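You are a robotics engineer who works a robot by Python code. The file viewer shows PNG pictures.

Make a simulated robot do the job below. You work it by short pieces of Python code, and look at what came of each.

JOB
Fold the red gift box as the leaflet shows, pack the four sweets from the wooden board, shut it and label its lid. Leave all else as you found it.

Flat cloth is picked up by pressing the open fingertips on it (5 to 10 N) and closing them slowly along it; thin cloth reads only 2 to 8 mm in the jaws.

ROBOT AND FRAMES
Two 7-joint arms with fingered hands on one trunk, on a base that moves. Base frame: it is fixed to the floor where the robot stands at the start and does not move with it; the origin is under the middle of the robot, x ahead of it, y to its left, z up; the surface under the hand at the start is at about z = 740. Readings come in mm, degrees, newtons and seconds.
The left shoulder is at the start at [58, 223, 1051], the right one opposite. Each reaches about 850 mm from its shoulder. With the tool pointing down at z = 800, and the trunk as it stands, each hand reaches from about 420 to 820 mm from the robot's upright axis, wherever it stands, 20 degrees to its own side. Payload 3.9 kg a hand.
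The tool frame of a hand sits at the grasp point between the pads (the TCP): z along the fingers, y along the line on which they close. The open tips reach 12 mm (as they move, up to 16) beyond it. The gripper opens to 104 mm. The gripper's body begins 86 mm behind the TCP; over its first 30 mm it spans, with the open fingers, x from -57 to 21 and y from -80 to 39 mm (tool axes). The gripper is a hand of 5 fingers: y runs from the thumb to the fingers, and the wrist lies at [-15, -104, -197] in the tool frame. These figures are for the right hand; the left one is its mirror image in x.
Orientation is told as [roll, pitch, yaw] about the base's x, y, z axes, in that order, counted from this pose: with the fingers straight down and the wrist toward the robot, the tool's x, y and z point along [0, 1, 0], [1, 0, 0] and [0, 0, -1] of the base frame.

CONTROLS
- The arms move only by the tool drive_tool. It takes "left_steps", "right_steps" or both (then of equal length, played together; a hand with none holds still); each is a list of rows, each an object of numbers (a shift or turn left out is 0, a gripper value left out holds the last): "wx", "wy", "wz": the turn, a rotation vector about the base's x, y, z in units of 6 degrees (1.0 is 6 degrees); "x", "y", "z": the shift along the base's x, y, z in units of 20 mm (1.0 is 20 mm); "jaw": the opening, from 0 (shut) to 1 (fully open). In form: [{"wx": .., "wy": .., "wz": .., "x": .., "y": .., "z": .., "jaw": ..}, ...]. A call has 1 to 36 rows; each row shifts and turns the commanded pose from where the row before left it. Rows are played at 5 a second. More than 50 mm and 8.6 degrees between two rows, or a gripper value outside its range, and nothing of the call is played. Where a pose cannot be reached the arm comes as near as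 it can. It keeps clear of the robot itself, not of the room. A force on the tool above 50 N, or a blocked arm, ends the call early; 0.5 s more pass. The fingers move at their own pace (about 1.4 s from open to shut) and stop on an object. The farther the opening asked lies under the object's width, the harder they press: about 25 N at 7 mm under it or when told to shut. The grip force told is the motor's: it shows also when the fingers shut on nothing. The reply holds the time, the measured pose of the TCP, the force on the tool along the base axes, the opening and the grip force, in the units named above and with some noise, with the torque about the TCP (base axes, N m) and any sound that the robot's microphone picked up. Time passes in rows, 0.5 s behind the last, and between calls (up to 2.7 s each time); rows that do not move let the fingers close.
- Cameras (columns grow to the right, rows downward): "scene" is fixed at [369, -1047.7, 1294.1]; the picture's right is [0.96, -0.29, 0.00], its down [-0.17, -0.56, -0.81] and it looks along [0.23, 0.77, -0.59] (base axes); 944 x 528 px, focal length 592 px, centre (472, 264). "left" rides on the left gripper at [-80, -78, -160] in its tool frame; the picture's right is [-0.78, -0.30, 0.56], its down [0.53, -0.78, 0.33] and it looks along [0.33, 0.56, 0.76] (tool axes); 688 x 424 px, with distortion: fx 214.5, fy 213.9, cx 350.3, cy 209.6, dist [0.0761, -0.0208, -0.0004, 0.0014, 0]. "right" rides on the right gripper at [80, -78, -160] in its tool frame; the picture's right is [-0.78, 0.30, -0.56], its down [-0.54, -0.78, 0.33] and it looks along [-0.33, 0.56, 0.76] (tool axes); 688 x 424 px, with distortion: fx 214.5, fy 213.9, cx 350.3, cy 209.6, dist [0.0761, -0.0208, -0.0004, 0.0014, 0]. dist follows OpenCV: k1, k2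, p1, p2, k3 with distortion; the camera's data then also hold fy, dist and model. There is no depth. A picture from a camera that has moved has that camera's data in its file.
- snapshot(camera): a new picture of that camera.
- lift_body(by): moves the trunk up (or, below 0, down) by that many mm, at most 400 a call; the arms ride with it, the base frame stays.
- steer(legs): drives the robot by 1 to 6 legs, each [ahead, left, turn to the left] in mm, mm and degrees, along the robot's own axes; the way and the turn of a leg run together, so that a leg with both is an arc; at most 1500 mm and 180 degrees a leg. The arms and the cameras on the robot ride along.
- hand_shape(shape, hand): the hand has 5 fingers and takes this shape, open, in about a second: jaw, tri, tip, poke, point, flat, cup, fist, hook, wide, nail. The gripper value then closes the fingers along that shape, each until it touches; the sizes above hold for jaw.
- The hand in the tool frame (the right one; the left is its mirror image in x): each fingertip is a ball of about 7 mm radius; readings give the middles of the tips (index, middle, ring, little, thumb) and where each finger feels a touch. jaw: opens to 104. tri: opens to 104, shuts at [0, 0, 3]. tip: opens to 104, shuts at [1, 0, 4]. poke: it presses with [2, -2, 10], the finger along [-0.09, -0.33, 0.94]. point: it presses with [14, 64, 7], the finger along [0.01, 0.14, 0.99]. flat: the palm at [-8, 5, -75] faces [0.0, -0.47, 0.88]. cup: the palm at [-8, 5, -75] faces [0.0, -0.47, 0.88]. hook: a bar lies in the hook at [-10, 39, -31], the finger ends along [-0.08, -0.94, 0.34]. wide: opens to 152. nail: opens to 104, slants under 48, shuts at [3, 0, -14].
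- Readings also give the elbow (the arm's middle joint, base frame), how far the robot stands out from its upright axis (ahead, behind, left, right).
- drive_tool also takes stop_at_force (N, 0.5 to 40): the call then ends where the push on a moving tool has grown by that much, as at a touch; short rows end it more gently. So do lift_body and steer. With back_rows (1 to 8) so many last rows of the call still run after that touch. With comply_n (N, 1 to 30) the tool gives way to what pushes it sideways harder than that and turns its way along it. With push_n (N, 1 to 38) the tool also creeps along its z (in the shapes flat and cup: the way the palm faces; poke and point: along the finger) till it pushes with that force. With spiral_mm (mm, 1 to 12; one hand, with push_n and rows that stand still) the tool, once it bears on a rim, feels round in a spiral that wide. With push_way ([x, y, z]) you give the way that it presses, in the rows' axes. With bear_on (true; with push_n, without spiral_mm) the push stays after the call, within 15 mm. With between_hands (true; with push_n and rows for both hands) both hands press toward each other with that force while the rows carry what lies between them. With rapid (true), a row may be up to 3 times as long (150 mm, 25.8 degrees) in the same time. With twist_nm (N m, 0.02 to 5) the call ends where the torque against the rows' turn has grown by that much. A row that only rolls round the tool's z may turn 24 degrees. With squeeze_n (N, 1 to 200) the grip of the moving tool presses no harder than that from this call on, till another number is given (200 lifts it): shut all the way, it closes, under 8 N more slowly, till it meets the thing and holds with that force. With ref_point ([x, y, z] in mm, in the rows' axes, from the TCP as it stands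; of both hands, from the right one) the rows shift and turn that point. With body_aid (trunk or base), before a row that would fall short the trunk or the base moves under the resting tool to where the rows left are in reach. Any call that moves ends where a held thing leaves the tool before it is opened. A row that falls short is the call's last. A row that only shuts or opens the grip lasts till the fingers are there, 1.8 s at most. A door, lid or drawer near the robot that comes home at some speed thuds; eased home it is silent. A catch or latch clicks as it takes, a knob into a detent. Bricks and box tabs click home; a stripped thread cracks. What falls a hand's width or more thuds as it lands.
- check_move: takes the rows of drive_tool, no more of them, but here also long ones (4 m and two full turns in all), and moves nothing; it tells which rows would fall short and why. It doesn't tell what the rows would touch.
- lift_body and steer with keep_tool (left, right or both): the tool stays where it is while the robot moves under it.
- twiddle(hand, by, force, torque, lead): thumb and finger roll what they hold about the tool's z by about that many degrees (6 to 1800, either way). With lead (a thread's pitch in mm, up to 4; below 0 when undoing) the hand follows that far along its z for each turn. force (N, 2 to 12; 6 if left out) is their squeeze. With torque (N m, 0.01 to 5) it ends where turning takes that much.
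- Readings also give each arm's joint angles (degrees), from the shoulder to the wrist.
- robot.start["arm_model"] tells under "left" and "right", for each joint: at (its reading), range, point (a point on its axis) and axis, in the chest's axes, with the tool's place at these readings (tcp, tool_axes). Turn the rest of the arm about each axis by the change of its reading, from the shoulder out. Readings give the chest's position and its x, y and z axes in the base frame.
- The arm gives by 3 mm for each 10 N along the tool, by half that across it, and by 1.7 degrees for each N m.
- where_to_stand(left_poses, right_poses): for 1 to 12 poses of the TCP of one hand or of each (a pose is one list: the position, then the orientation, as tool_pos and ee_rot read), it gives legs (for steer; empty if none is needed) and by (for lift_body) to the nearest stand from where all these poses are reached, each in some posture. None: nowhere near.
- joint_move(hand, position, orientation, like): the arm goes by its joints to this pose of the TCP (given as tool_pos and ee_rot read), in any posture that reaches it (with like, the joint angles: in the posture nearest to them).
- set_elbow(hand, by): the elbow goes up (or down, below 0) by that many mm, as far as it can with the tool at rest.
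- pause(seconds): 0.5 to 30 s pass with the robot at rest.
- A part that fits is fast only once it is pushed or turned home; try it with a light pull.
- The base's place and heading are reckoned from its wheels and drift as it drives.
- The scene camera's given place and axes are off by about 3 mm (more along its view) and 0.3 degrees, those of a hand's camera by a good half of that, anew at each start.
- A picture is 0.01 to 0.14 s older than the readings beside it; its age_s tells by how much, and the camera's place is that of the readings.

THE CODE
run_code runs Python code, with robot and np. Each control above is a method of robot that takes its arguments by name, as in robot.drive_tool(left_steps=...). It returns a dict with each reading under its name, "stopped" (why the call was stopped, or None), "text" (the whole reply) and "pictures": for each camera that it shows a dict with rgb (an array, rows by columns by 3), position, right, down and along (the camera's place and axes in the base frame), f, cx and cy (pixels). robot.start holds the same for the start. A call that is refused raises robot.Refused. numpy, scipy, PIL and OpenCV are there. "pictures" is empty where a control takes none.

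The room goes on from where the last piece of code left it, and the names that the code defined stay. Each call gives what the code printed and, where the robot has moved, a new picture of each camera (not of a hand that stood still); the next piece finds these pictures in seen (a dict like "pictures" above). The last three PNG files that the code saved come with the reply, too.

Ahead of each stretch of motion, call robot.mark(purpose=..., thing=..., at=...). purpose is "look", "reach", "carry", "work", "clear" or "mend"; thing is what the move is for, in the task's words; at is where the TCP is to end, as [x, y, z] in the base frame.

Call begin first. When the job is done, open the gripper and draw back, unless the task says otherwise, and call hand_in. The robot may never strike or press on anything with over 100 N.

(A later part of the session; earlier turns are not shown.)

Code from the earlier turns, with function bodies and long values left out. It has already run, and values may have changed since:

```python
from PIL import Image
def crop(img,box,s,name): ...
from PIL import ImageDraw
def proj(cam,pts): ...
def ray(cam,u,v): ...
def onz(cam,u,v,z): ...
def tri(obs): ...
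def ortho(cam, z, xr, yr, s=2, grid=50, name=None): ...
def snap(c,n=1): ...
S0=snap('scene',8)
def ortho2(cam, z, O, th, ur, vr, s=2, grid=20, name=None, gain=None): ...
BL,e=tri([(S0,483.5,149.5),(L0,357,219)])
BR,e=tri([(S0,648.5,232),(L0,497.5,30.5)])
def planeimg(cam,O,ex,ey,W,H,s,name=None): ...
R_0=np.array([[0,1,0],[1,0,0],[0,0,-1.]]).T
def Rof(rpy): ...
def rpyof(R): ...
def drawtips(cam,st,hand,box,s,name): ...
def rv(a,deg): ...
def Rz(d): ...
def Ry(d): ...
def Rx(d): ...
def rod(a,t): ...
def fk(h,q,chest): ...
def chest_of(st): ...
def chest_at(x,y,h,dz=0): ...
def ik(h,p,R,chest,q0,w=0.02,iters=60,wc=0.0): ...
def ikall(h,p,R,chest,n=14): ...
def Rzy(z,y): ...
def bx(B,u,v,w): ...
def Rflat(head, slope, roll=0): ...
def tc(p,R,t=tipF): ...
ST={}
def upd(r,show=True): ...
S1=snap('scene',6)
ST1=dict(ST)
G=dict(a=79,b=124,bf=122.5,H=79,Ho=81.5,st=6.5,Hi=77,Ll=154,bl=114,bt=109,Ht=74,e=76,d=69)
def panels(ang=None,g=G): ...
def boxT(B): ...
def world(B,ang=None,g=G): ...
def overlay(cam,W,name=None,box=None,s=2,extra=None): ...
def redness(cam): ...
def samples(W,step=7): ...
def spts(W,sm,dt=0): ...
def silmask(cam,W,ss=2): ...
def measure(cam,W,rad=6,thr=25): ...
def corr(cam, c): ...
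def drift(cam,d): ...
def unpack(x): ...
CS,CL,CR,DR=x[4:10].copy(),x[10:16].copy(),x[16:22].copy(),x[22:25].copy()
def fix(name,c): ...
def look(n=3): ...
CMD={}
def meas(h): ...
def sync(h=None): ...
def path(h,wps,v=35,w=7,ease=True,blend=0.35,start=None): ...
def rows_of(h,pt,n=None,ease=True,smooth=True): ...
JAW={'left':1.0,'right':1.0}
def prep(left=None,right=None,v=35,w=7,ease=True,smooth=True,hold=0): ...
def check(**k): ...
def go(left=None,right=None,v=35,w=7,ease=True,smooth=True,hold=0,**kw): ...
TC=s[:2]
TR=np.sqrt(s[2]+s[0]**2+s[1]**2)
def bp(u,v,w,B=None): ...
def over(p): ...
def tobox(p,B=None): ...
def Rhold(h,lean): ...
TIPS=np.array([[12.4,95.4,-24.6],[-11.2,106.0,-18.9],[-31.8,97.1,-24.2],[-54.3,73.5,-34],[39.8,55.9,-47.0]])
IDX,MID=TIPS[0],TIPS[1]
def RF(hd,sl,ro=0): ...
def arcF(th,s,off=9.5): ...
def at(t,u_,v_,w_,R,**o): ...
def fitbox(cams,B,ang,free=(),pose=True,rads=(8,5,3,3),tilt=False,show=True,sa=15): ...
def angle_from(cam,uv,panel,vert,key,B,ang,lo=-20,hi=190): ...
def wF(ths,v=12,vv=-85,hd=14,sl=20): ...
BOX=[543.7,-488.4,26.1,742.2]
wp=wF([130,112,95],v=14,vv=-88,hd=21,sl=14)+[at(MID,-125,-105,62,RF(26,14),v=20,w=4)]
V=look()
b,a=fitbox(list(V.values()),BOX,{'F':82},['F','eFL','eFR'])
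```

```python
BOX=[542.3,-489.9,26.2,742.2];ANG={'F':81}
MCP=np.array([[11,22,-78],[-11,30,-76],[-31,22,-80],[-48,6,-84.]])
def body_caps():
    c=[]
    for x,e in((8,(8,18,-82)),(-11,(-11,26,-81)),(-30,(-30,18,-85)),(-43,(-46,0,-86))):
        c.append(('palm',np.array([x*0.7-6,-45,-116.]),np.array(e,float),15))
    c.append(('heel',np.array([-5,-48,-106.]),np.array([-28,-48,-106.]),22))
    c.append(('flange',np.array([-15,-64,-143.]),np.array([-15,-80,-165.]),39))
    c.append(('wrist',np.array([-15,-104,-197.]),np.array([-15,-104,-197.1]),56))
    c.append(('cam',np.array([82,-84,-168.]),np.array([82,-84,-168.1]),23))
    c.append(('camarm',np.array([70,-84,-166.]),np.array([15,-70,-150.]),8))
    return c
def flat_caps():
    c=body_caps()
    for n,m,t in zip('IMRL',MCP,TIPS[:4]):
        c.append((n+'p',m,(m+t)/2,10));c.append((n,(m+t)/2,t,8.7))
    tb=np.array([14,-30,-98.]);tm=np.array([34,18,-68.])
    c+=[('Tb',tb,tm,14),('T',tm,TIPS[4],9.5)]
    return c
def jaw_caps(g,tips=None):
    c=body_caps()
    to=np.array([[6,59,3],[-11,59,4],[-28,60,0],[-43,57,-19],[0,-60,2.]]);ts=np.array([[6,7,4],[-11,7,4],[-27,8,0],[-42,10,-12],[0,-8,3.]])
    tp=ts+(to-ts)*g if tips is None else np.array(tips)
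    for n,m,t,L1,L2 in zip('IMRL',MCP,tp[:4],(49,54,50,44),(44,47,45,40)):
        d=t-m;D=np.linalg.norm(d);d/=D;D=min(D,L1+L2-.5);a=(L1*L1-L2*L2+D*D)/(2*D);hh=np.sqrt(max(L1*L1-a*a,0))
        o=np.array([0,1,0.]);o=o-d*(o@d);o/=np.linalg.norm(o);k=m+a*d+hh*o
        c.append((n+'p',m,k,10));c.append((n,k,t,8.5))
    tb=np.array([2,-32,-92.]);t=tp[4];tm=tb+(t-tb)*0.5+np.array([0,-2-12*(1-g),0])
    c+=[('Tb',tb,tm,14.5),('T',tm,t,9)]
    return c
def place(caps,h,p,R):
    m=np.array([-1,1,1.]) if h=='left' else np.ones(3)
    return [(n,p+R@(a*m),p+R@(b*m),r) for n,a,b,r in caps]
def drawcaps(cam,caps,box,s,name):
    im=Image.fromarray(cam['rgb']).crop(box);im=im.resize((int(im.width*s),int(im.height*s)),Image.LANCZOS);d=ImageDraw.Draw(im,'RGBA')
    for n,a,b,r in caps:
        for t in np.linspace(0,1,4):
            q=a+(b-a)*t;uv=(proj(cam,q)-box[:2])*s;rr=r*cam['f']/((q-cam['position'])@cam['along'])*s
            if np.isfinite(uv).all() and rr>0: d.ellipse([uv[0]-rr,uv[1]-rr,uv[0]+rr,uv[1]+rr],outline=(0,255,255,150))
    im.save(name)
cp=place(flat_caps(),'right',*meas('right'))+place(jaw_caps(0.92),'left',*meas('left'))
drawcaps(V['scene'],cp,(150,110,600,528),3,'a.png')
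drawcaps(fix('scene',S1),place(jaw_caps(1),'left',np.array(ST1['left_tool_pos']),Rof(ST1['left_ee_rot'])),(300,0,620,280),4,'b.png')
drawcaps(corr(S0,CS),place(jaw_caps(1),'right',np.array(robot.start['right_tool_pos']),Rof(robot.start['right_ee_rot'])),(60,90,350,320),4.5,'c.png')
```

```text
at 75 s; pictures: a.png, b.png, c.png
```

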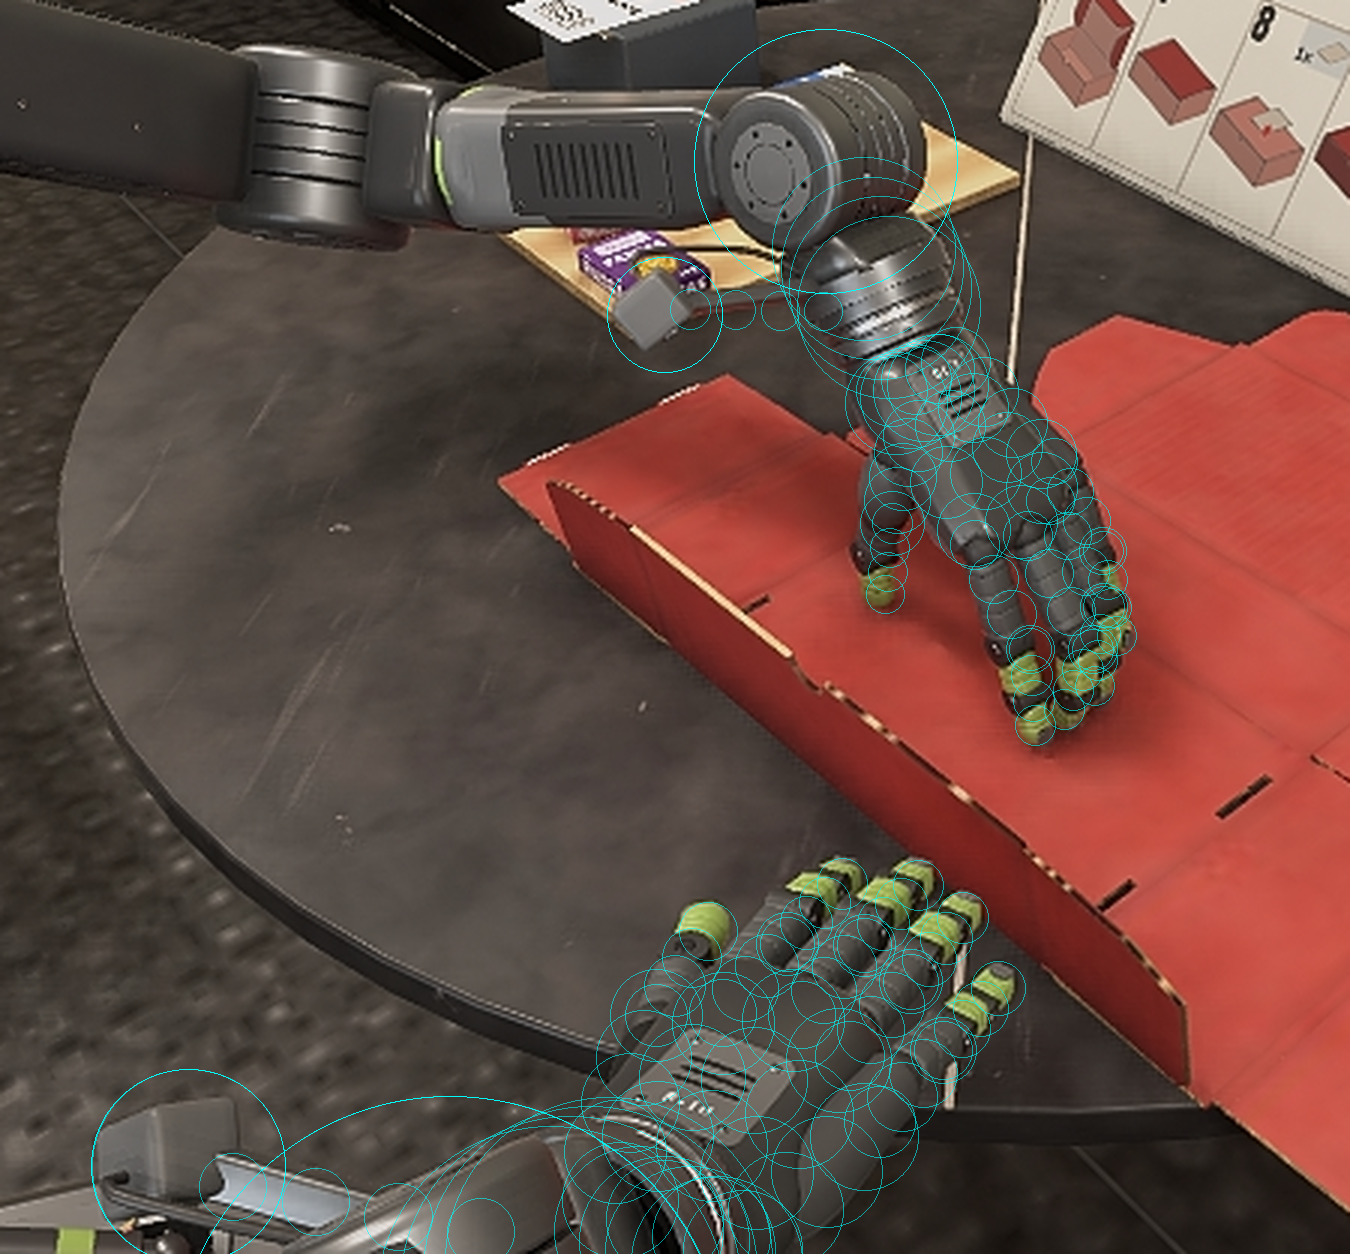

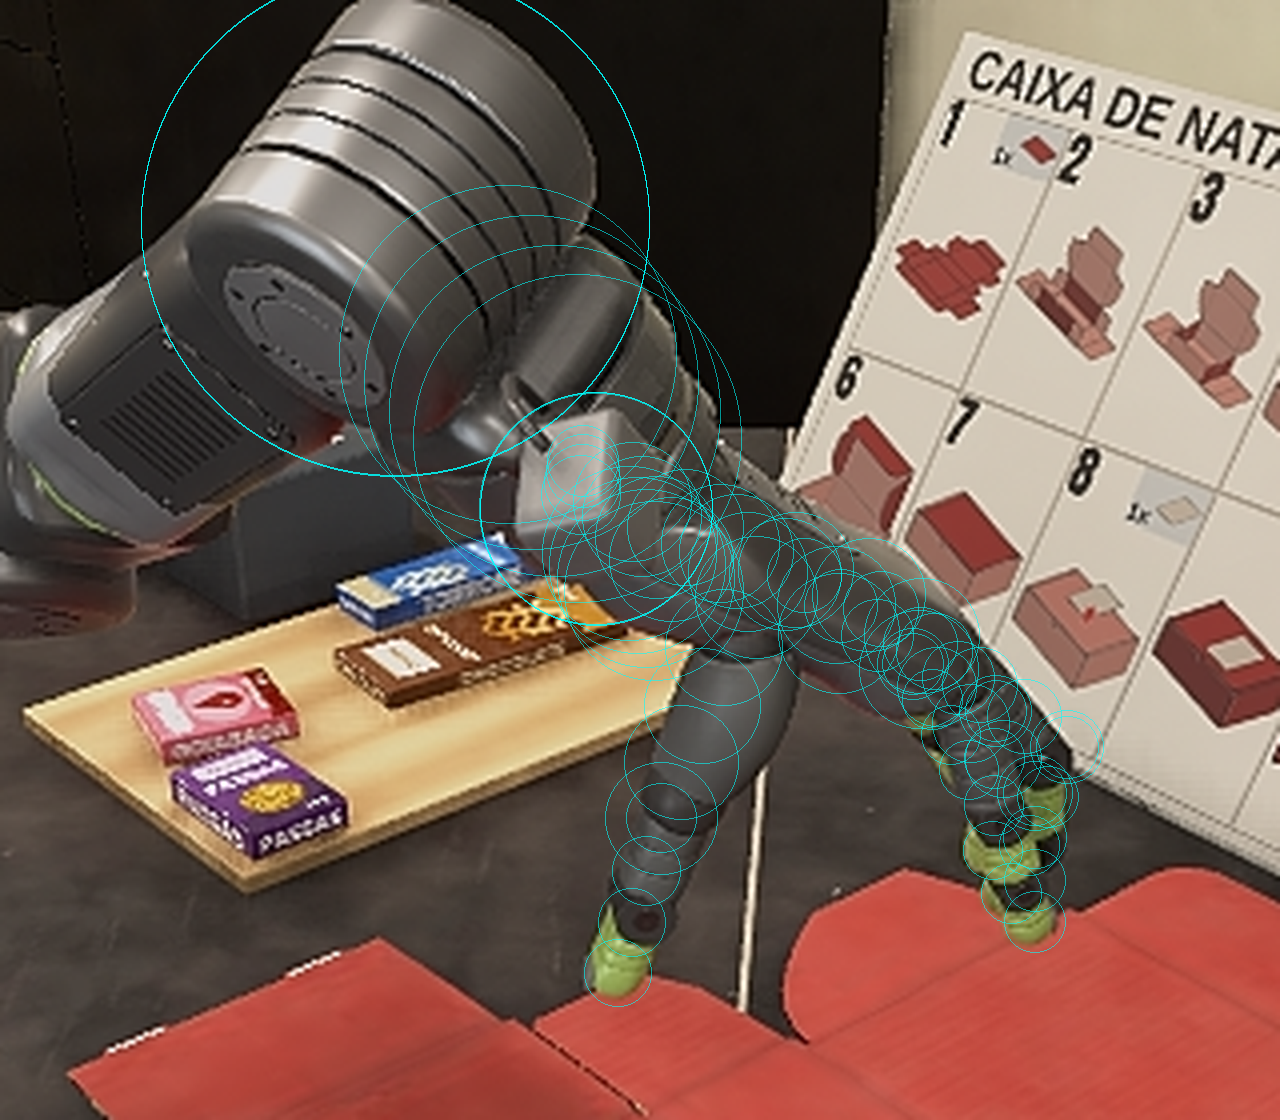

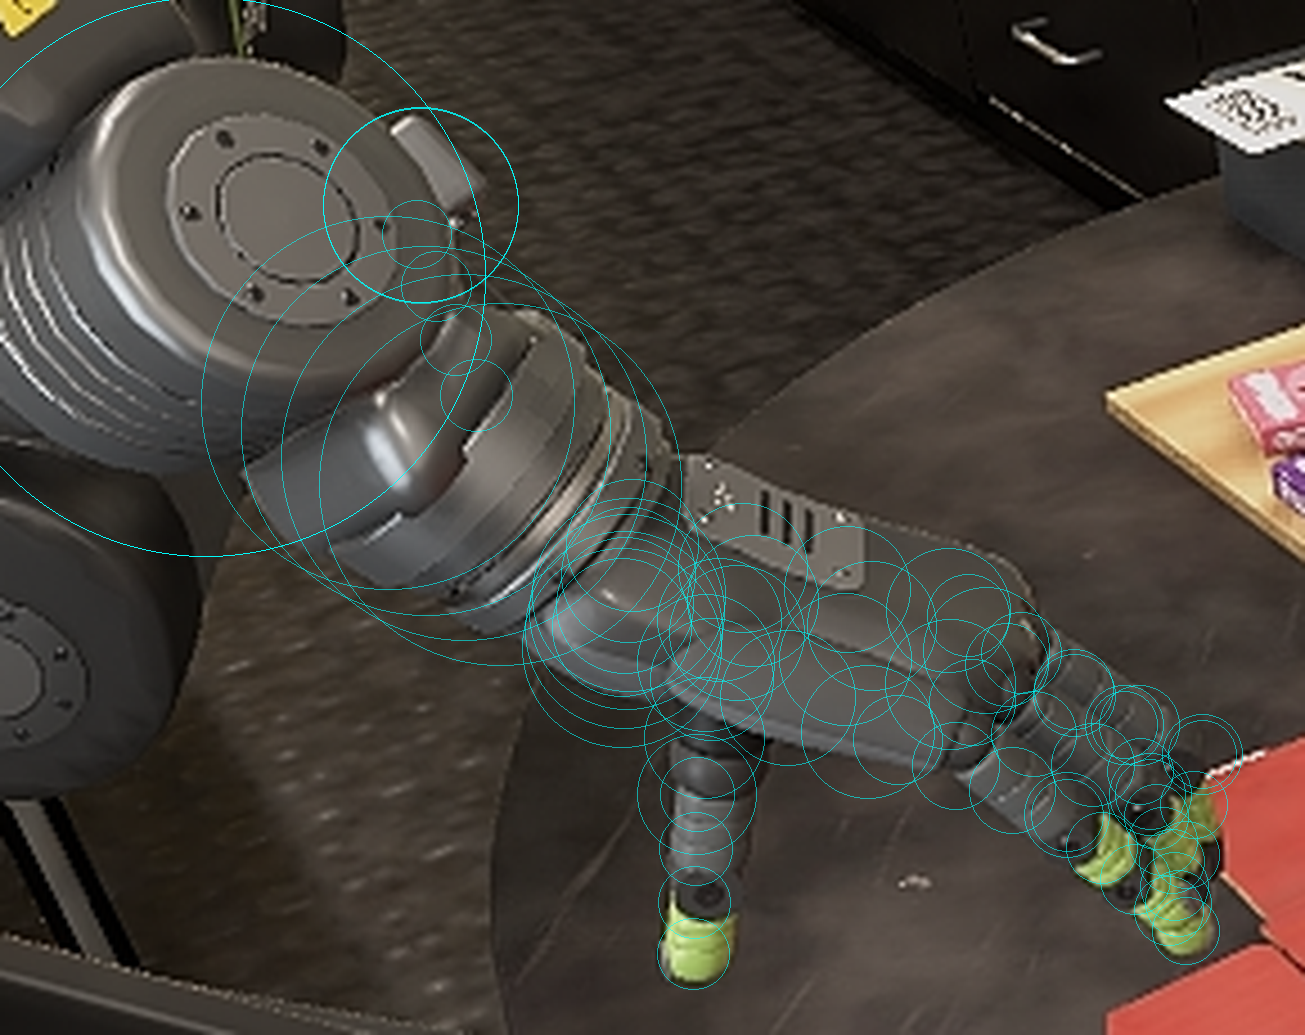

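```python
def sph(caps,step=5):
    P_,Rr,N=[],[],[]
    for n,a,b,r in caps:
        k=max(1,int(np.ceil(np.linalg.norm(b-a)/step)))
        for t in np.linspace(0,1,k+1): P_.append(a+(b-a)*t);Rr.append(r);N.append(n)
    return np.array(P_),np.array(Rr,float),N
def polydist(P_,poly):
    n=np.cross(poly[1]-poly[0],poly[-1]-poly[0]);n/=np.linalg.norm(n);e1=poly[1]-poly[0];e1/=np.linalg.norm(e1);e2=np.cross(n,e1)
    Q=(P_-poly[0])@np.c_[e1,e2];h=(P_-poly[0])@n;pl=(poly-poly[0])@np.c_[e1,e2];dm=np.full(len(Q),1e9);ins=np.zeros(len(Q),bool)
    for a,b in zip(pl,np.roll(pl,-1,0)):
        d=b-a;t=np.clip((Q-a)@d/(d@d),0,1);dm=np.minimum(dm,np.linalg.norm(Q-a-t[:,None]*d,axis=1))
        ins^=((a[1]>Q[:,1])!=(b[1]>Q[:,1]))&(Q[:,0]<(b[0]-a[0])*(Q[:,1]-a[1])/(b[1]-a[1]+1e-12)+a[0])
    return np.sqrt(h*h+np.where(ins,0,dm)**2)
def clear(caps,B,ang,lim=15,W=None):
    P_,Rr,N=sph(caps);W=W or world(B,ang);o={}
    for k,poly in W.items():
        d=polydist(P_,poly)-Rr-1.3;j=d.argmin()
        if d[j]<lim: o[k]=(round(float(d[j])),N[j])
    rr=np.maximum(np.linalg.norm(P_[:,:2]-TC,axis=1)-TR-1,0);dz=np.maximum(np.maximum(P_[:,2]-740.5,718-P_[:,2]),0);d=np.hypot(rr,dz)-Rr;j=d.argmin()
    if d[j]<lim: o['table']=(round(float(d[j])),N[j])
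    return o
def capdist(c1,c2):
    a,ra,na=sph(c1,8);b,rb,nb=sph(c2,8);D=np.linalg.norm(a[:,None]-b[None],axis=2)-ra[:,None]-rb[None];i,j=np.unravel_index(D.argmin(),D.shape);return round(D[i,j]),na[i],nb[j]
def sweep(h,o,capf,B,ang,lim=15,every=1):
    rows,P_,RR=o[h];g=JAW[h]
    for i in range(0,len(P_)):
        if i: g=rows[i-1].get('jaw',g)
        if i%every==0 or i==len(P_)-1:
            an=ang(i) if callable(ang) else ang
            print(i,tobox(P_[i],B).round().astype(int).tolist(),clear(place(capf(g),h,P_[i],RR[i].as_matrix()),B,an,lim))
# pinch on the front wall
def Rpinch(B,tilt): return Rz(B[2])@Ry(-tilt)@R_0
def wallpt(th,s,v): return (-G['a']-s*np.cos(np.radians(th)),v,-1+s*np.sin(np.radians(th)))
B1=[478,-510,-21,742.2]
print([over(bp(u,v,0,B1)) for u,v in((243,-162),(266,-150),(240,-181),(78,-123),(-78,-123),(80,0))])
pw=wallpt(81,54,60);Rp=Rpinch(BOX,9)
p,R=CMD['left']
wl=[(p+[0,0,55],R,dict(v=30)),(bp(-30,40,110),Rz(25)@R,dict(jaw=.8)),(bp(pw[0]-8,pw[1],112),Rp,dict(jaw=.5,w=8)),(bp(*pw),Rp,dict(v=20,jaw=.4))]
o=check(left=wl);sweep('left',o,jaw_caps,BOX,ANG)
def slide(B0,B1,pb,Rrel,n=6):
    out=[]
    for t in np.linspace(0,1,n+1)[1:]:
        B=[B0[i]+(B1[i]-B0[i])*t for i in range(3)];out.append((bp(*pb,B),Rz(B[2])@Rrel,dict(v=14,w=4)))
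    return out
o=check(left=wl+slide(BOX,B1,pw,Ry(-9)@R_0))
# leaflet clearance during the slide
LB=[drift({'position':q,'right':q,'down':q,'along':q},DR)['position'] for q in(BL,BR)];print(LB)
for t in np.linspace(0,1,9):
    B=[BOX[i]+(B1[i]-BOX[i])*t for i in range(3)]+[742];Pw=np.vstack(list(world(B,ANG).values()))[:,:2];d=LB[1][:2]-LB[0][:2];tt=np.clip((Pw-LB[0][:2])@d/(d@d),0,1)
    print(round(np.linalg.norm(Pw-LB[0][:2]-tt[:,None]*d,axis=1).min()),round(np.linalg.norm(Pw-[438,-152],axis=1).min()),end=' | ')
```

```text
[np.float64(37.8), np.float64(35.0), np.float64(54.7), np.float64(-34.9), np.float64(-20.1), np.float64(-157.4)]
18 rows: every row is in reach
left fingertips at the last pose, as now bent (base frame): [[490.0, -452.0, 790.0], [484.0, -436.0, 789.0], [477.0, -421.0, 793.0], [465.0, -410.0, 811.0], [386.0, -498.0, 775.0]]
0 [8, 19, 11] {'floor': (-2, 'T'), 'table': (1, 'T')}
1 [8, 19, 29] {}
2 [7, 19, 53] {}
3 [1, 23, 73] {}
4 [-9, 29, 86] {}
5 [-20, 34, 98] {}
6 [-30, 39, 108] {}
7 [-38, 42, 110] {}
8 [-46, 45, 110] {}
9 [-53, 47, 111] {}
10 [-61, 50, 111] {}
11 [-68, 52, 111] {}
12 [-76, 54, 111] {}
13 [-84, 57, 112] {}
14 [-90, 59, 110] {}
15 [-92, 60, 100] {}
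16 [-91, 60, 82] {}
17 [-88, 60, 64] {}
18 [-87, 60, 52] {}
30 rows: every row is in reach
left fingertips at the last pose, as now bent (base frame): [[468.0, -447.0, 790.0], [475.0, -431.0, 789.0], [482.0, -416.0, 793.0], [482.0, -400.0, 812.0], [363.0, -401.0, 775.0]]
[array([728.04814798,  68.72211   , 748.02683351]), array([ 901.16534873, -314.59911134,  746.15039169])]
18 66 | 18 81 | 23 100 | 37 81 | 68 67 | 106 61 | 116 66 | 133 79 | 159 98 |
at 78 s; pictures: scene
```

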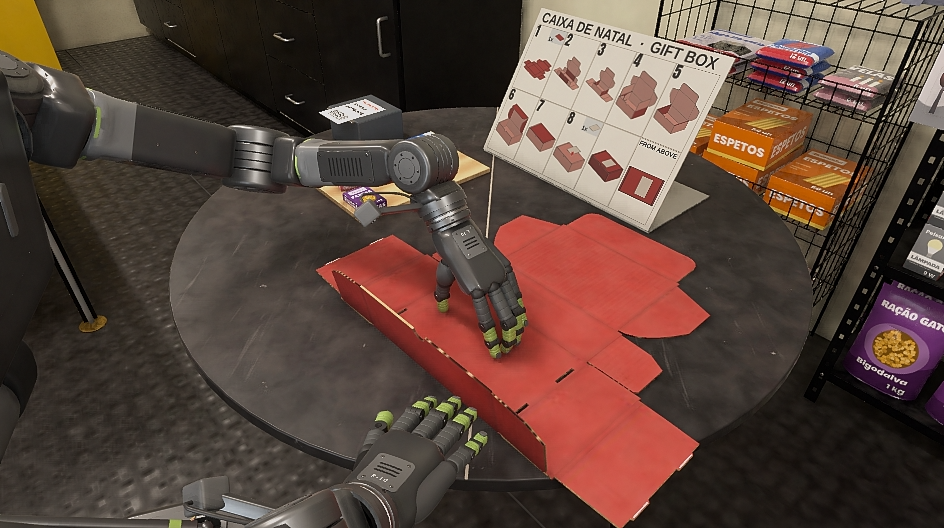

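```python
def atB(B,t,u_,v_,w_,R,**o): return (bp(u_,v_,w_,B)-R@t,R,o)
def RFB(B,hd,sl,ro=0): return Rflat(B[2]+hd,sl,ro)
stg=atB(B1,IDX,232,-235,-25,RFB(B1,68,-3));print(stg[0],rpyof(stg[1]))
ch=chest_of(ST)
sols=sorted(ikall('right',stg[0],stg[1],ch,30),key=lambda s:s[1][2])
for s in sols: print(s)
ret=(np.array([345,-840,760.]),Rflat(50,8))
o=check(right=[ret])
q0,_,_,_=ik('right',ret[0],ret[1],ch,ST['right_joint angles']);print(q0.round())
for q1 in ([s[0] for s in sols if 70<s[0][0]<100 and s[0][6]>-20][:3]):
    print(q1)
    for t in np.linspace(0,1,7):
        p,R,pts,_=fk('right',q0+(np.array(q1)-q0)*t,ch);print('  ',(p+R@MID).round(),pts[3].round(),over(p+R@MID))
```

```text
[ 572.39793872 -871.43917088  647.65855014] [ 3.18055468e-15 -3.11000000e+01  4.70000000e+01]
([38, 20, 27, 55, 71, -80, -87], [200, -856, 789])
([44, 12, 45, 55, 52, -90, -92], [230, -818, 794])
([45, 11, 48, 55, 49, -91, -94], [236, -812, 797])
([46, 10, 50, 55, 47, -92, -94], [240, -809, 799])
([35, 29, 9, 55, 89, -71, -86], [180, -896, 799])
([34, 31, 5, 55, 94, -68, -86], [176, -905, 803])
([35, 39, -12, 55, 110, -60, -88], [168, -937, 825])
([36, 42, -18, 55, 117, -57, -89], [168, -948, 834])
([37, 44, -24, 55, -57, 55, 89], [168, -957, 844])
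([38, 45, -27, 55, -54, 53, 88], [168, -961, 848])
([38, 45, -28, 55, -54, 53, 88], [169, -961, 849])
([39, 46, -29, 55, 128, -53, -92], [169, -964, 852])
([40, 48, -35, 55, 133, -51, -94], [171, -970, 860])
([40, 48, -36, 55, 134, -51, -95], [171, -971, 862])
([43, 50, -44, 55, -38, 49, 82], [174, -978, 874])
([43, 50, -44, 55, 142, -48, -98], [174, -978, 875])
([45, 51, -48, 55, -34, 48, 80], [176, -981, 881])
([46, 52, -50, 55, -32, 47, 80], [178, -982, 883])
([47, 52, -53, 55, -30, 47, 79], [179, -984, 887])
([47, 52, -53, 55, -29, 47, 78], [179, -985, 888])
([50, 53, -59, 55, -23, 46, 76], [183, -988, 896])
([76, 55, -112, 55, -156, -46, -127], [224, -992, 959])
([87, 13, 137, 55, 131, 91, 42], [346, -822, 964])
([88, 14, 140, 55, 129, 90, 41], [346, -827, 969])
([88, 14, 140, 55, 128, 90, 41], [346, -828, 970])
([82, 53, -125, 55, -145, -48, -133], [238, -986, 974])
([83, 52, -128, 55, -142, -49, -134], [242, -984, 977])
6 rows: every row is in reach
right fingertips at the last pose, as now bent (base frame): [[388.0, -770.0, 817.0], [413.0, -776.0, 815.0], [424.0, -797.0, 817.0], [424.0, -832.0, 817.0], [338.0, -786.0, 824.0]]
[ 60. 100. -85. 120. 159. -22. -96.]
[87, 13, 137, 55, 131, 91, 42]
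   [ 413. -776.  814.] [   11. -1060.  1076.] 112.6
   [ 594. -840. 1165.] [   79. -1060.  1038.] 132.1
   [  443. -1046.  1492.] [  144. -1044.  1011.] 361.4
   [  204. -1352.  1409.] [  203. -1014.   989.] 725.0
   [  221. -1460.  1000.] [ 258. -968.  973.] 820.8
   [  457. -1217.   694.] [ 308. -905.  963.] 525.4
   [ 636. -822.  720.] [ 346. -823.  966.] 111.7
[88, 14, 140, 55, 129, 90, 41]
   [ 413. -776.  814.] [   11. -1060.  1076.] 112.6
   [ 592. -840. 1171.] [   78. -1060.  1039.] 132.5
   [  430. -1047.  1501.] [  142. -1045.  1012.] 365.8
   [  181. -1355.  1411.] [  201. -1015.   992.] 736.5
   [  201. -1463.   993.] [ 256. -971.  976.] 830.5
   [  450. -1218.   687.] [ 307. -909.  967.] 527.5
   [ 639. -821.  724.] [ 346. -828.  971.] 110.9
[88, 14, 140, 55, 128, 90, 41]
   [ 413. -776.  814.] [   11. -1060.  1076.] 112.6
   [ 592. -840. 1171.] [   78. -1060.  1039.] 132.4
   [  429. -1047.  1502.] [  142. -1045.  1012.] 365.5
   [  180. -1354.  1411.] [  201. -1015.   992.] 736.7
   [  199. -1463.   992.] [ 256. -971.  976.] 831.1
   [  447. -1217.   685.] [ 307. -909.  967.] 527.3
   [ 636. -819.  721.] [ 346. -828.  971.] 109.0
at 80 s; pictures: scene
```

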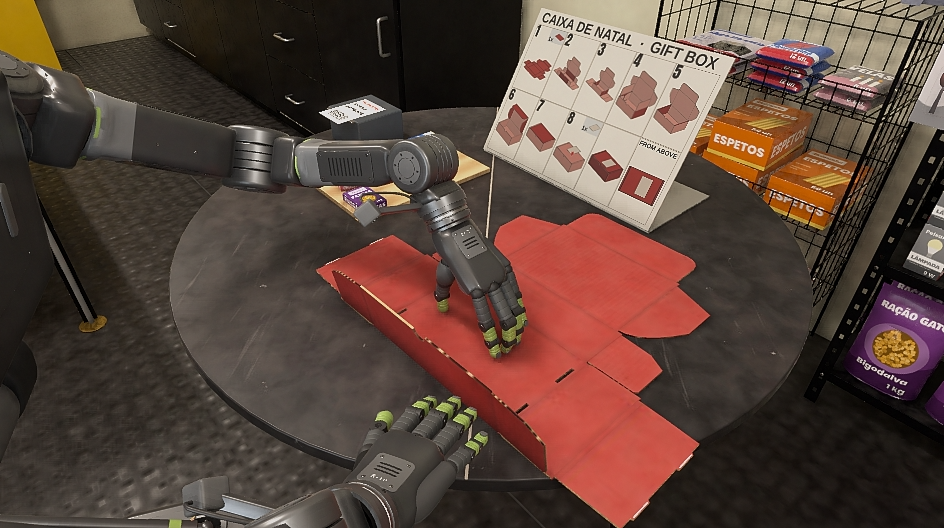

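```python
def arcB(th,s,off=10):
    c,sn=np.cos(np.radians(th)),np.sin(np.radians(th));return G['a']+s*c+off*sn,-1+s*sn-off*c
def lidwp(B,th,vv,hd,sl,ro,s=165,off=10,t=IDX,**o):
    u,w=arcB(th,s,off);return atB(B,t,u,vv,w,RFB(B,hd,sl,ro),**o)
def pushang(caps,B,ang,key,names,lo,hi,step=1.0):
    """lowest hinge angle, coming down from hi, at which the hand does not touch"""
    P_,Rr,N=sph(caps);prev=None
    for t in np.arange(hi,lo,-step*np.sign(hi-lo)):
        a=dict(ang);a[key]=t;W=world(B,a)
        for k in names:
            d=polydist(P_,W[k])-Rr-1.3;j=d.argmin()
            if d[j]<0: return t,k,N[j],tobox(P_[j],B).round().astype(int).tolist()
    return None
def lid1(B): return [lidwp(B,-5,-158,70,-3,0,v=12),lidwp(B,6,-156,76,-3,0,v=8,w=3),lidwp(B,18,-150,86,-3,3,v=10,w=4),lidwp(B,36,-148,92,-3,10,v=14,w=4),lidwp(B,57,-148,95,-2,20,v=14,w=4)]
def lid2(B): return [lidwp(B,60,-148,95,-2,22,v=18,w=5),lidwp(B,80,-148,98,-2,40,v=16,w=6),lidwp(B,97,-140,102,0,58,s=172,v=16,w=6),lidwp(B,112,-110,104,0,56,s=176,v=14),lidwp(B,126,-90,104,2,46,s=178,v=12),lidwp(B,136,-85,104,3,40,s=178,v=10)]
for wp in lid1(B1)+lid2(B1):
    cp=place(flat_caps(),'right',wp[0],wp[1]);pa=pushang(cp,B1,ANG,'Bk',['Bk','lid','dR','eBR'],-15,150)
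    print(pa,{k:v for k,v in clear(cp,B1,{'F':81,'Bk':pa[0] if pa else 0}).items()})
mid=(np.array([400,-860,745.]),Rflat(50,5))
o=check(right=[mid,stg]+lid1(B1)[:2])
for seq in (lid1(B1),lid1(B1)+lid2(B1)):
    o=prep(right=[mid,stg]+[w[:2] for w in seq],v=48,w=8);rows=o['right'][0];print(len(rows));print(robot.check_move(right_steps=rows[:36])['text'])
```

```text
(np.float64(-4.0), 'dR', 'M', [258, -181, -22]) {'dR': (-2, 'M')}
(np.float64(6.0), 'dR', 'I', [237, -182, 9]) {'dR': (-3, 'I')}
(np.float64(18.0), 'dR', 'I', [237, -182, 43]) {'dR': (-3, 'I')}
(np.float64(36.0), 'dR', 'I', [220, -180, 90]) {'dR': (-1, 'I')}
(np.float64(56.0), 'dR', 'I', [177, -148, 132]) {'dR': (-3, 'I')}
(np.float64(59.0), 'dR', 'I', [170, -148, 137]) {'dR': (-3, 'I')}
(np.float64(79.0), 'dR', 'I', [117, -148, 160]) {'dR': (-3, 'I')}
(np.float64(97.0), 'dR', 'T', [64, -187, 195]) {'lid': (12, 'M'), 'dR': (0, 'T')}
(np.float64(112.0), 'lid', 'I', [22, -110, 166]) {'lid': (0, 'I'), 'dR': (0, 'I')}
(np.float64(126.0), 'lid', 'I', [-18, -90, 149]) {'lid': (0, 'I'), 'dR': (7, 'T')}
(np.float64(136.0), 'lid', 'M', [-28, -70, 114]) {'lid': (-1, 'M'), 'dR': (8, 'T')}
22 rows: right hand would fall short: row 9, 10, 11, 12, 14, 15, 17 (row 9: joint 1 at its end (1 is at the shoulder); short by 19.0 mm and 1.0 degrees; another posture of the arm reaches the last pose; with body_aid the robot looks for a place from which the rows are in reach)
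right fingertips at the last pose, as now bent (base frame): [[650.0, -743.0, 750.0], [676.0, -747.0, 750.0], [688.0, -767.0, 750.0], [691.0, -800.0, 746.0], [601.0, -764.0, 749.0]]
15
right hand would fall short: row 7, 8, 9 (row 7: joint 1 at its end (1 is at the shoulder); short by 30.0 mm and 1.0 degrees; another posture of the arm reaches the last pose; with body_aid the robot looks for a place from which the rows are in reach)
right fingertips at the last pose, as now bent (base frame): [[590.0, -711.0, 876.0], [614.0, -706.0, 868.0], [632.0, -721.0, 861.0], [642.0, -750.0, 849.0], [553.0, -747.0, 885.0]]
23
right hand would fall short: row 7, 8, 9 (row 7: joint 1 at its end (1 is at the shoulder); short by 34.0 mm and 1.0 degrees; another posture of the arm reaches the last pose; with body_aid the robot looks for a place from which the rows are in reach)
right fingertips at the last pose, as now bent (base frame): [[408.0, -574.0, 873.0], [426.0, -565.0, 858.0], [442.0, -577.0, 844.0], [453.0, -605.0, 830.0], [382.0, -614.0, 895.0]]
at 83 s; pictures: scene
```

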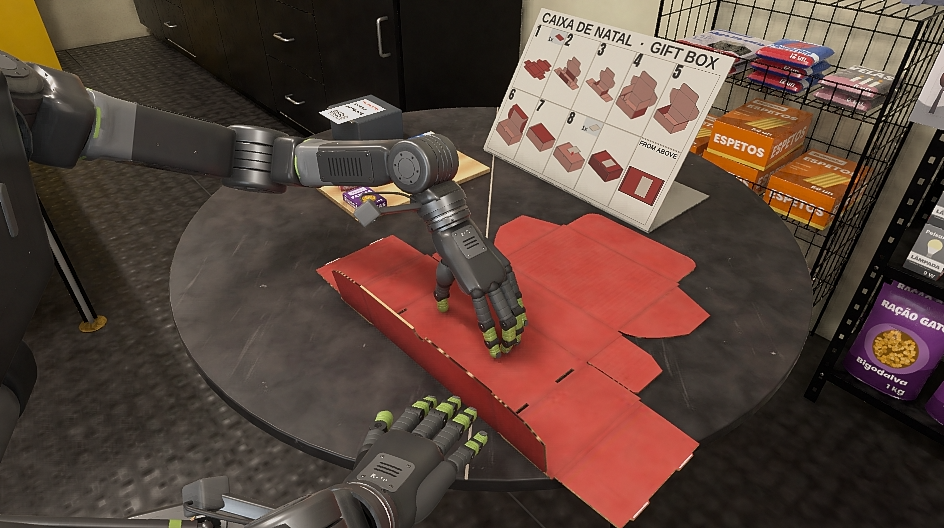

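```python
def ok_text(t): return 'every row is in reach' in t
ret1=(np.array([370,-790,755.]),Rflat(50,10))
for m in[(330,-850,690),(330,-850,660),(300,-870,670),(360,-880,660),(330,-880,640),(380,-850,640),(300,-830,640)]:
    for hd in(45,60):
        mid=(np.array(m,float),Rflat(hd,0))
        o=prep(right=[ret1,mid,stg]+[w[:2] for w in lid1(B1)+lid2(B1)],v=48,w=8);rows=o['right'][0]
        t=robot.check_move(right_steps=rows[:36])['text'];print(m,hd,len(rows),t.split('\n')[0][:130])
```

```text
(330, -850, 690) 45 25 every row is in reach
(330, -850, 690) 60 25 every row is in reach
(330, -850, 660) 45 25 every row is in reach
(330, -850, 660) 60 25 every row is in reach
(300, -870, 670) 45 26 every row is in reach
(300, -870, 670) 60 26 every row is in reach
(360, -880, 660) 45 25 every row is in reach
(360, -880, 660) 60 25 every row is in reach
(330, -880, 640) 45 26 every row is in reach
(330, -880, 640) 60 26 every row is in reach
(380, -850, 640) 45 24 every row is in reach
(380, -850, 640) 60 24 right hand would fall short: row 5, 6, 7, 8, 9, 10 (row 5: joint 1 at its end (1 is at the shoulder); short by 4.0 mm and 0.0 degr
(300, -830, 640) 45 26 every row is in reach
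(300, -830, 640) 60 26 every row is in reach
at 86 s; pictures: scene
```

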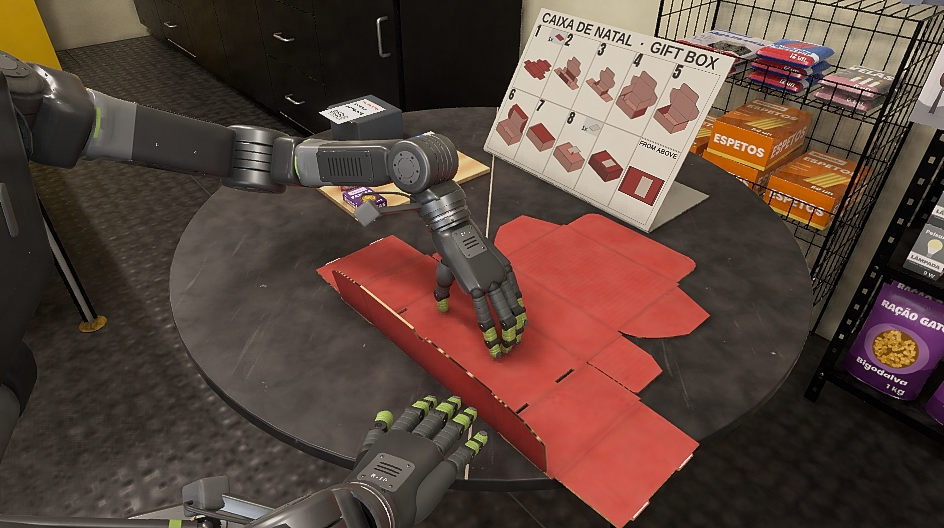

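```python
mid=(np.array([330,-850,675.]),Rflat(48,0))
stg=atB(B1,IDX,228,-240,-28,RFB(B1,68,-3))
p,R=CMD['left']
wl=[(p+[0,0,50],R,dict(v=30)),(bp(-30,40,108),Rz(28)@R,dict(jaw=.8)),(bp(pw[0]-4,pw[1],108),Rz(-6)@Rp,dict(jaw=.45,w=8)),(bp(*pw),Rp,dict(v=20,jaw=.35))]
o=check(left=wl,right=[ret1,mid,stg])
sweep('right',o,lambda g:flat_caps(),BOX,ANG,30,2);sweep('left',o,jaw_caps,BOX,ANG,12,2)
print(min(capdist(place(flat_caps(),'right',o['right'][1][i],o['right'][2][i].as_matrix()),place(jaw_caps(1),'left',o['left'][1][i],o['left'][2][i].as_matrix())) for i in range(len(o['left'][1]))))
cp=place(flat_caps(),'right',*stg[:2])
for t in np.linspace(0,1,11):
    B=[BOX[i]+(B1[i]-BOX[i])*t for i in range(3)]+[742.2];print(clear(cp,B,ANG,40),end=' ')
```

```text
17 rows: right hand would fall short: row 7, 8, 9, 10, 11, 12, 13, 14, 15, 16, 17 (row 7: joint 3, 5 at its end (1 is at the shoulder); short by 24.0 mm and 3.0 degrees; another posture of the arm reaches the last pose; with body_aid the robot looks for a place from which the rows are in reach)
left fingertips at the last pose, as now bent (base frame): [[490.0, -452.0, 790.0], [484.0, -436.0, 789.0], [477.0, -421.0, 793.0], [465.0, -410.0, 811.0], [385.0, -497.0, 775.0]]
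right fingertips at the last pose, as now bent (base frame): [[605.0, -816.0, 716.0], [630.0, -823.0, 716.0], [639.0, -845.0, 716.0], [637.0, -879.0, 711.0], [554.0, -829.0, 715.0]]
0 [-216, -137, 18] {'F': (25, 'M'), 'eFR': (24, 'R')}
2 [-249, -162, 15] {}
4 [-289, -194, 5] {}
6 [-322, -213, -33] {}
8 [-338, -234, -66] {}
10 [-297, -262, -76] {}
12 [-251, -291, -83] {}
14 [-205, -320, -90] {}
16 [-162, -347, -96] {}
17 [-148, -356, -98] {}
0 [8, 19, 11] {'floor': (-2, 'T'), 'table': (1, 'T')}
2 [7, 20, 53] {}
4 [-9, 28, 82] {}
6 [-28, 38, 104] {}
8 [-44, 45, 108] {}
10 [-61, 50, 108] {}
12 [-77, 55, 108] {}
14 [-89, 60, 99] {}
16 [-88, 60, 64] {}
17 [-87, 60, 52] {}
(122, 'M', 'Ip')
{'iR': (36, 'I')} {'iR': (39, 'I')} {} {} {'iR': (39, 'I')} {'iR': (34, 'I')} {'iR': (39, 'T')} {'iR': (37, 'T')} {} {} {}
at 89 s; pictures: scene
```

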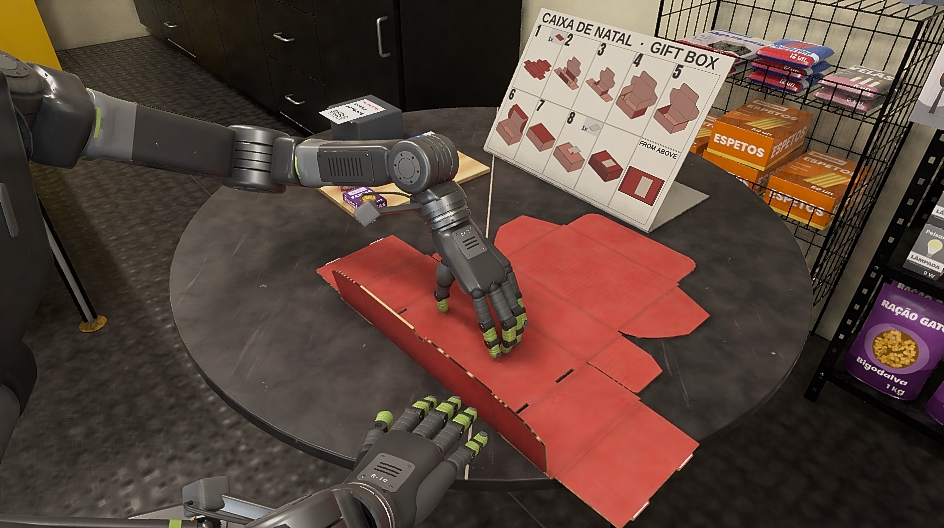

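```python
ret2=(np.array([380,-875,735.]),Rflat(48,2))
o=check(left=wl,right=[ret1,ret2])
robot.mark(purpose='reach',thing='front wall of the red gift box',at=bp(*pw).round().tolist())
r=go(left=wl,right=[ret1,ret2])
ch=chest_of(ST);q0=np.array(ST['right_joint angles'])
sols=ikall('right',stg[0],stg[1],ch,60);out=[]
for s in sols:
    q1=np.array(s[0],float);pp_=[fk('right',q0+(q1-q0)*t,ch) for t in np.linspace(0,1,15)]
    dev=max(np.linalg.norm(p[0]-(pp_[0][0]+(pp_[-1][0]-pp_[0][0])*t)) for p,t in zip(pp_,np.linspace(0,1,15)))
    out.append((round(dev),s,round(min(over(p[0]+p[1]@MID) for p in pp_))))
for x_ in sorted(out)[:10]: print(x_)
```

```text
17 rows: every row is in reach
left fingertips at the last pose, as now bent (base frame): [[490.0, -452.0, 790.0], [484.0, -436.0, 789.0], [477.0, -421.0, 793.0], [465.0, -410.0, 811.0], [385.0, -497.0, 775.0]]
right fingertips at the last pose, as now bent (base frame): [[421.0, -812.0, 801.0], [446.0, -818.0, 800.0], [456.0, -840.0, 801.0], [454.0, -874.0, 796.0], [371.0, -826.0, 803.0]]
t 95.0 stopped: None
  left [435.1, -471.6, 785.2] [0.0, -8.7, 26.0] F [-0.8, 0.4, -0.2] M [-0.01, -0.02, -0.02] gap 37.2 0.1 q [94, 16, -102, 118, 43, -110, 126]
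  right [380.2, -876.5, 736.7] [-0.1, -25.9, 48.0] F [-0.3, 0.0, -0.6] M [0.0, 0.0, 0.02] gap 95.9 0.0 q [116, 98, -139, 107, 165, -30, -105]
  > left joints allow a turn about the tool's z of: [100.0, -50.0]
  > right joints allow a turn about the tool's z of: [50.0, -140.0]
   left rows 17 off [ -2.8   2.8 -10.1] 0.4
   right rows 17 off [ 0.2 -1.5  1.7] 0.2
(80, ([45, 52, -50, 54, 149, -48, -102], [174, -983, 884]), 103)
(95, ([41, 49, -38, 54, 137, -50, -97], [168, -973, 867]), 90)
(100, ([40, 48, -35, 54, 135, -51, -96], [167, -971, 862]), 85)
(105, ([39, 47, -32, 54, 132, -52, -95], [166, -967, 858]), 80)
(128, ([36, 43, -21, 54, 120, -56, -91], [164, -953, 840]), 63)
(140, ([35, 41, -16, 54, 116, -58, -90], [164, -946, 834]), 54)
(141, ([35, 41, -16, 54, 115, -58, -90], [164, -945, 833]), 55)
(186, ([34, 34, 0, 54, 100, -65, -87], [169, -917, 811]), 30)
(189, ([83, 52, -131, 54, 41, 50, 45], [242, -983, 978]), 120)
(190, ([77, 54, -117, 54, 29, 47, 50], [227, -990, 965]), 116)
at 95 s; pictures: scene, right, left
```

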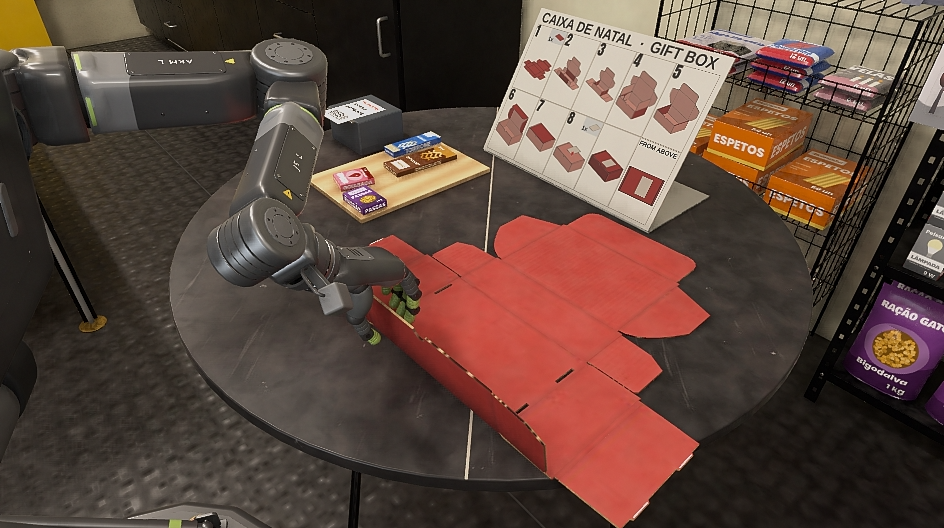

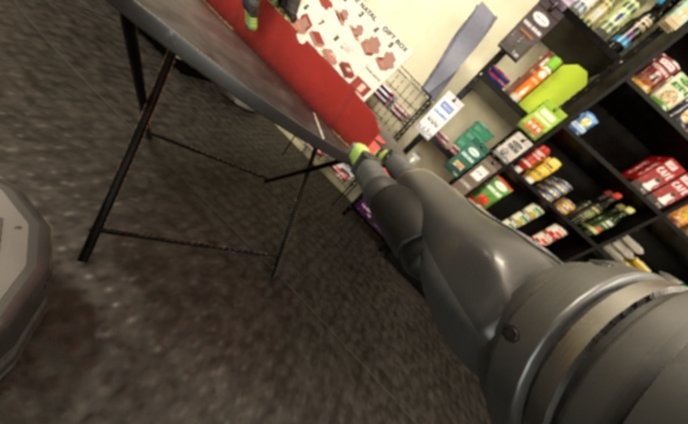

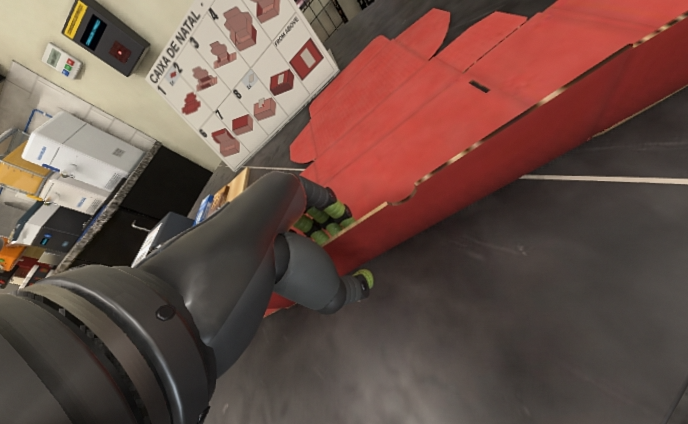

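```python
pw2=tobox(CMD['left'][0]);print(pw2,wallpt(81,43,60))
Rrel=Rz(-BOX[2])@CMD['left'][1]
robot.mark(purpose='reach',thing='front wall of the red gift box',at=CMD['left'][0].round().tolist())
r=upd(robot.drive_tool(left_steps=[{'jaw':0.0}],squeeze_n=20));JAW['left']=0.0
sl=slide(BOX,B1,pw2+[0,0,1],Rrel)
o=check(left=sl)
robot.mark(purpose='carry',thing='red gift box',at=sl[-1][0].round().tolist())
r=go(left=sl,hold=1)
V=look();b,a=fitbox(list(V.values()),B1,ANG,['F'],rads=(14,9,5,3))
overlay(V['scene'],world(b,a),'a.png');
```

```text
[-88.10654012  63.74925558  42.2       ] (np.float64(-85.07240179149525), 60, np.float64(41.470598645590925))
t 97.4 stopped: None
  left [436.7, -471.9, 784.2] [0.1, -8.7, 25.9] F [0.3, 0.6, 0.3] M [0.01, -0.02, -0.13] gap 0.0 19.9 q [94, 16, -102, 118, 43, -110, 126]
  right [380.3, -876.6, 736.6] [-0.1, -25.9, 48.0] F [0.1, -0.3, -1.0] M [0.0, -0.01, 0.03] gap 95.9 0.1 q [116, 98, -139, 107, 165, -30, -105]
  > left_mean force: [0.18, -0.09, 0.08]
  > left_touch: [[-1.0, 0.5, 3.8], [9.2, 0.0, 2.8], [28.3, -2.6, -0.1], -, [0.6, -4.2, 2.4]]
  > right_mean force: [-0.17, 0.14, 0.13]
  > left joints allow a turn about the tool's z of: [100.0, -50.0]
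13 rows: every row is in reach
left fingertips at the last pose, as now bent (base frame): [[423.0, -423.0, 782.0], [427.0, -412.0, 783.0], [431.0, -394.0, 785.0], [434.0, -381.0, 797.0], [411.0, -417.0, 781.0]]
t 100.7 stopped: None
  left [420.0, -420.0, 785.1] [-0.4, -8.5, -20.7] F [0.6, -0.4, 0.5] M [0.02, -0.07, 0.11] gap 0.0 20.4 q [106, 45, -116, 135, 28, -63, 91]
  right [380.1, -876.5, 736.9] [-0.1, -25.9, 48.0] F [0.3, -0.1, 0.0] M [-0.01, 0.0, -0.01] gap 95.9 0.1 q [117, 98, -140, 107, 163, -30, -103]
  > left_touch: [[-7.0, 2.6, 5.1], [9.5, -3.4, 2.9], [25.9, -8.2, -0.7], -, [-0.3, -3.1, 3.0]]
  > left joints allow a turn about the tool's z of: [50.0, -90.0]
   left rows 14 off [ 1.4 -1.1 -1.1] 0.6
fit [ 508.5 -476.9  -20.2  742.2    0.     0. ] {'F': 76.5} n [38, 47, 134] res 1.25
a.png box (312, 197, 791, 528) scale 2.923
at 101 s; pictures: scene, left, a.png
```

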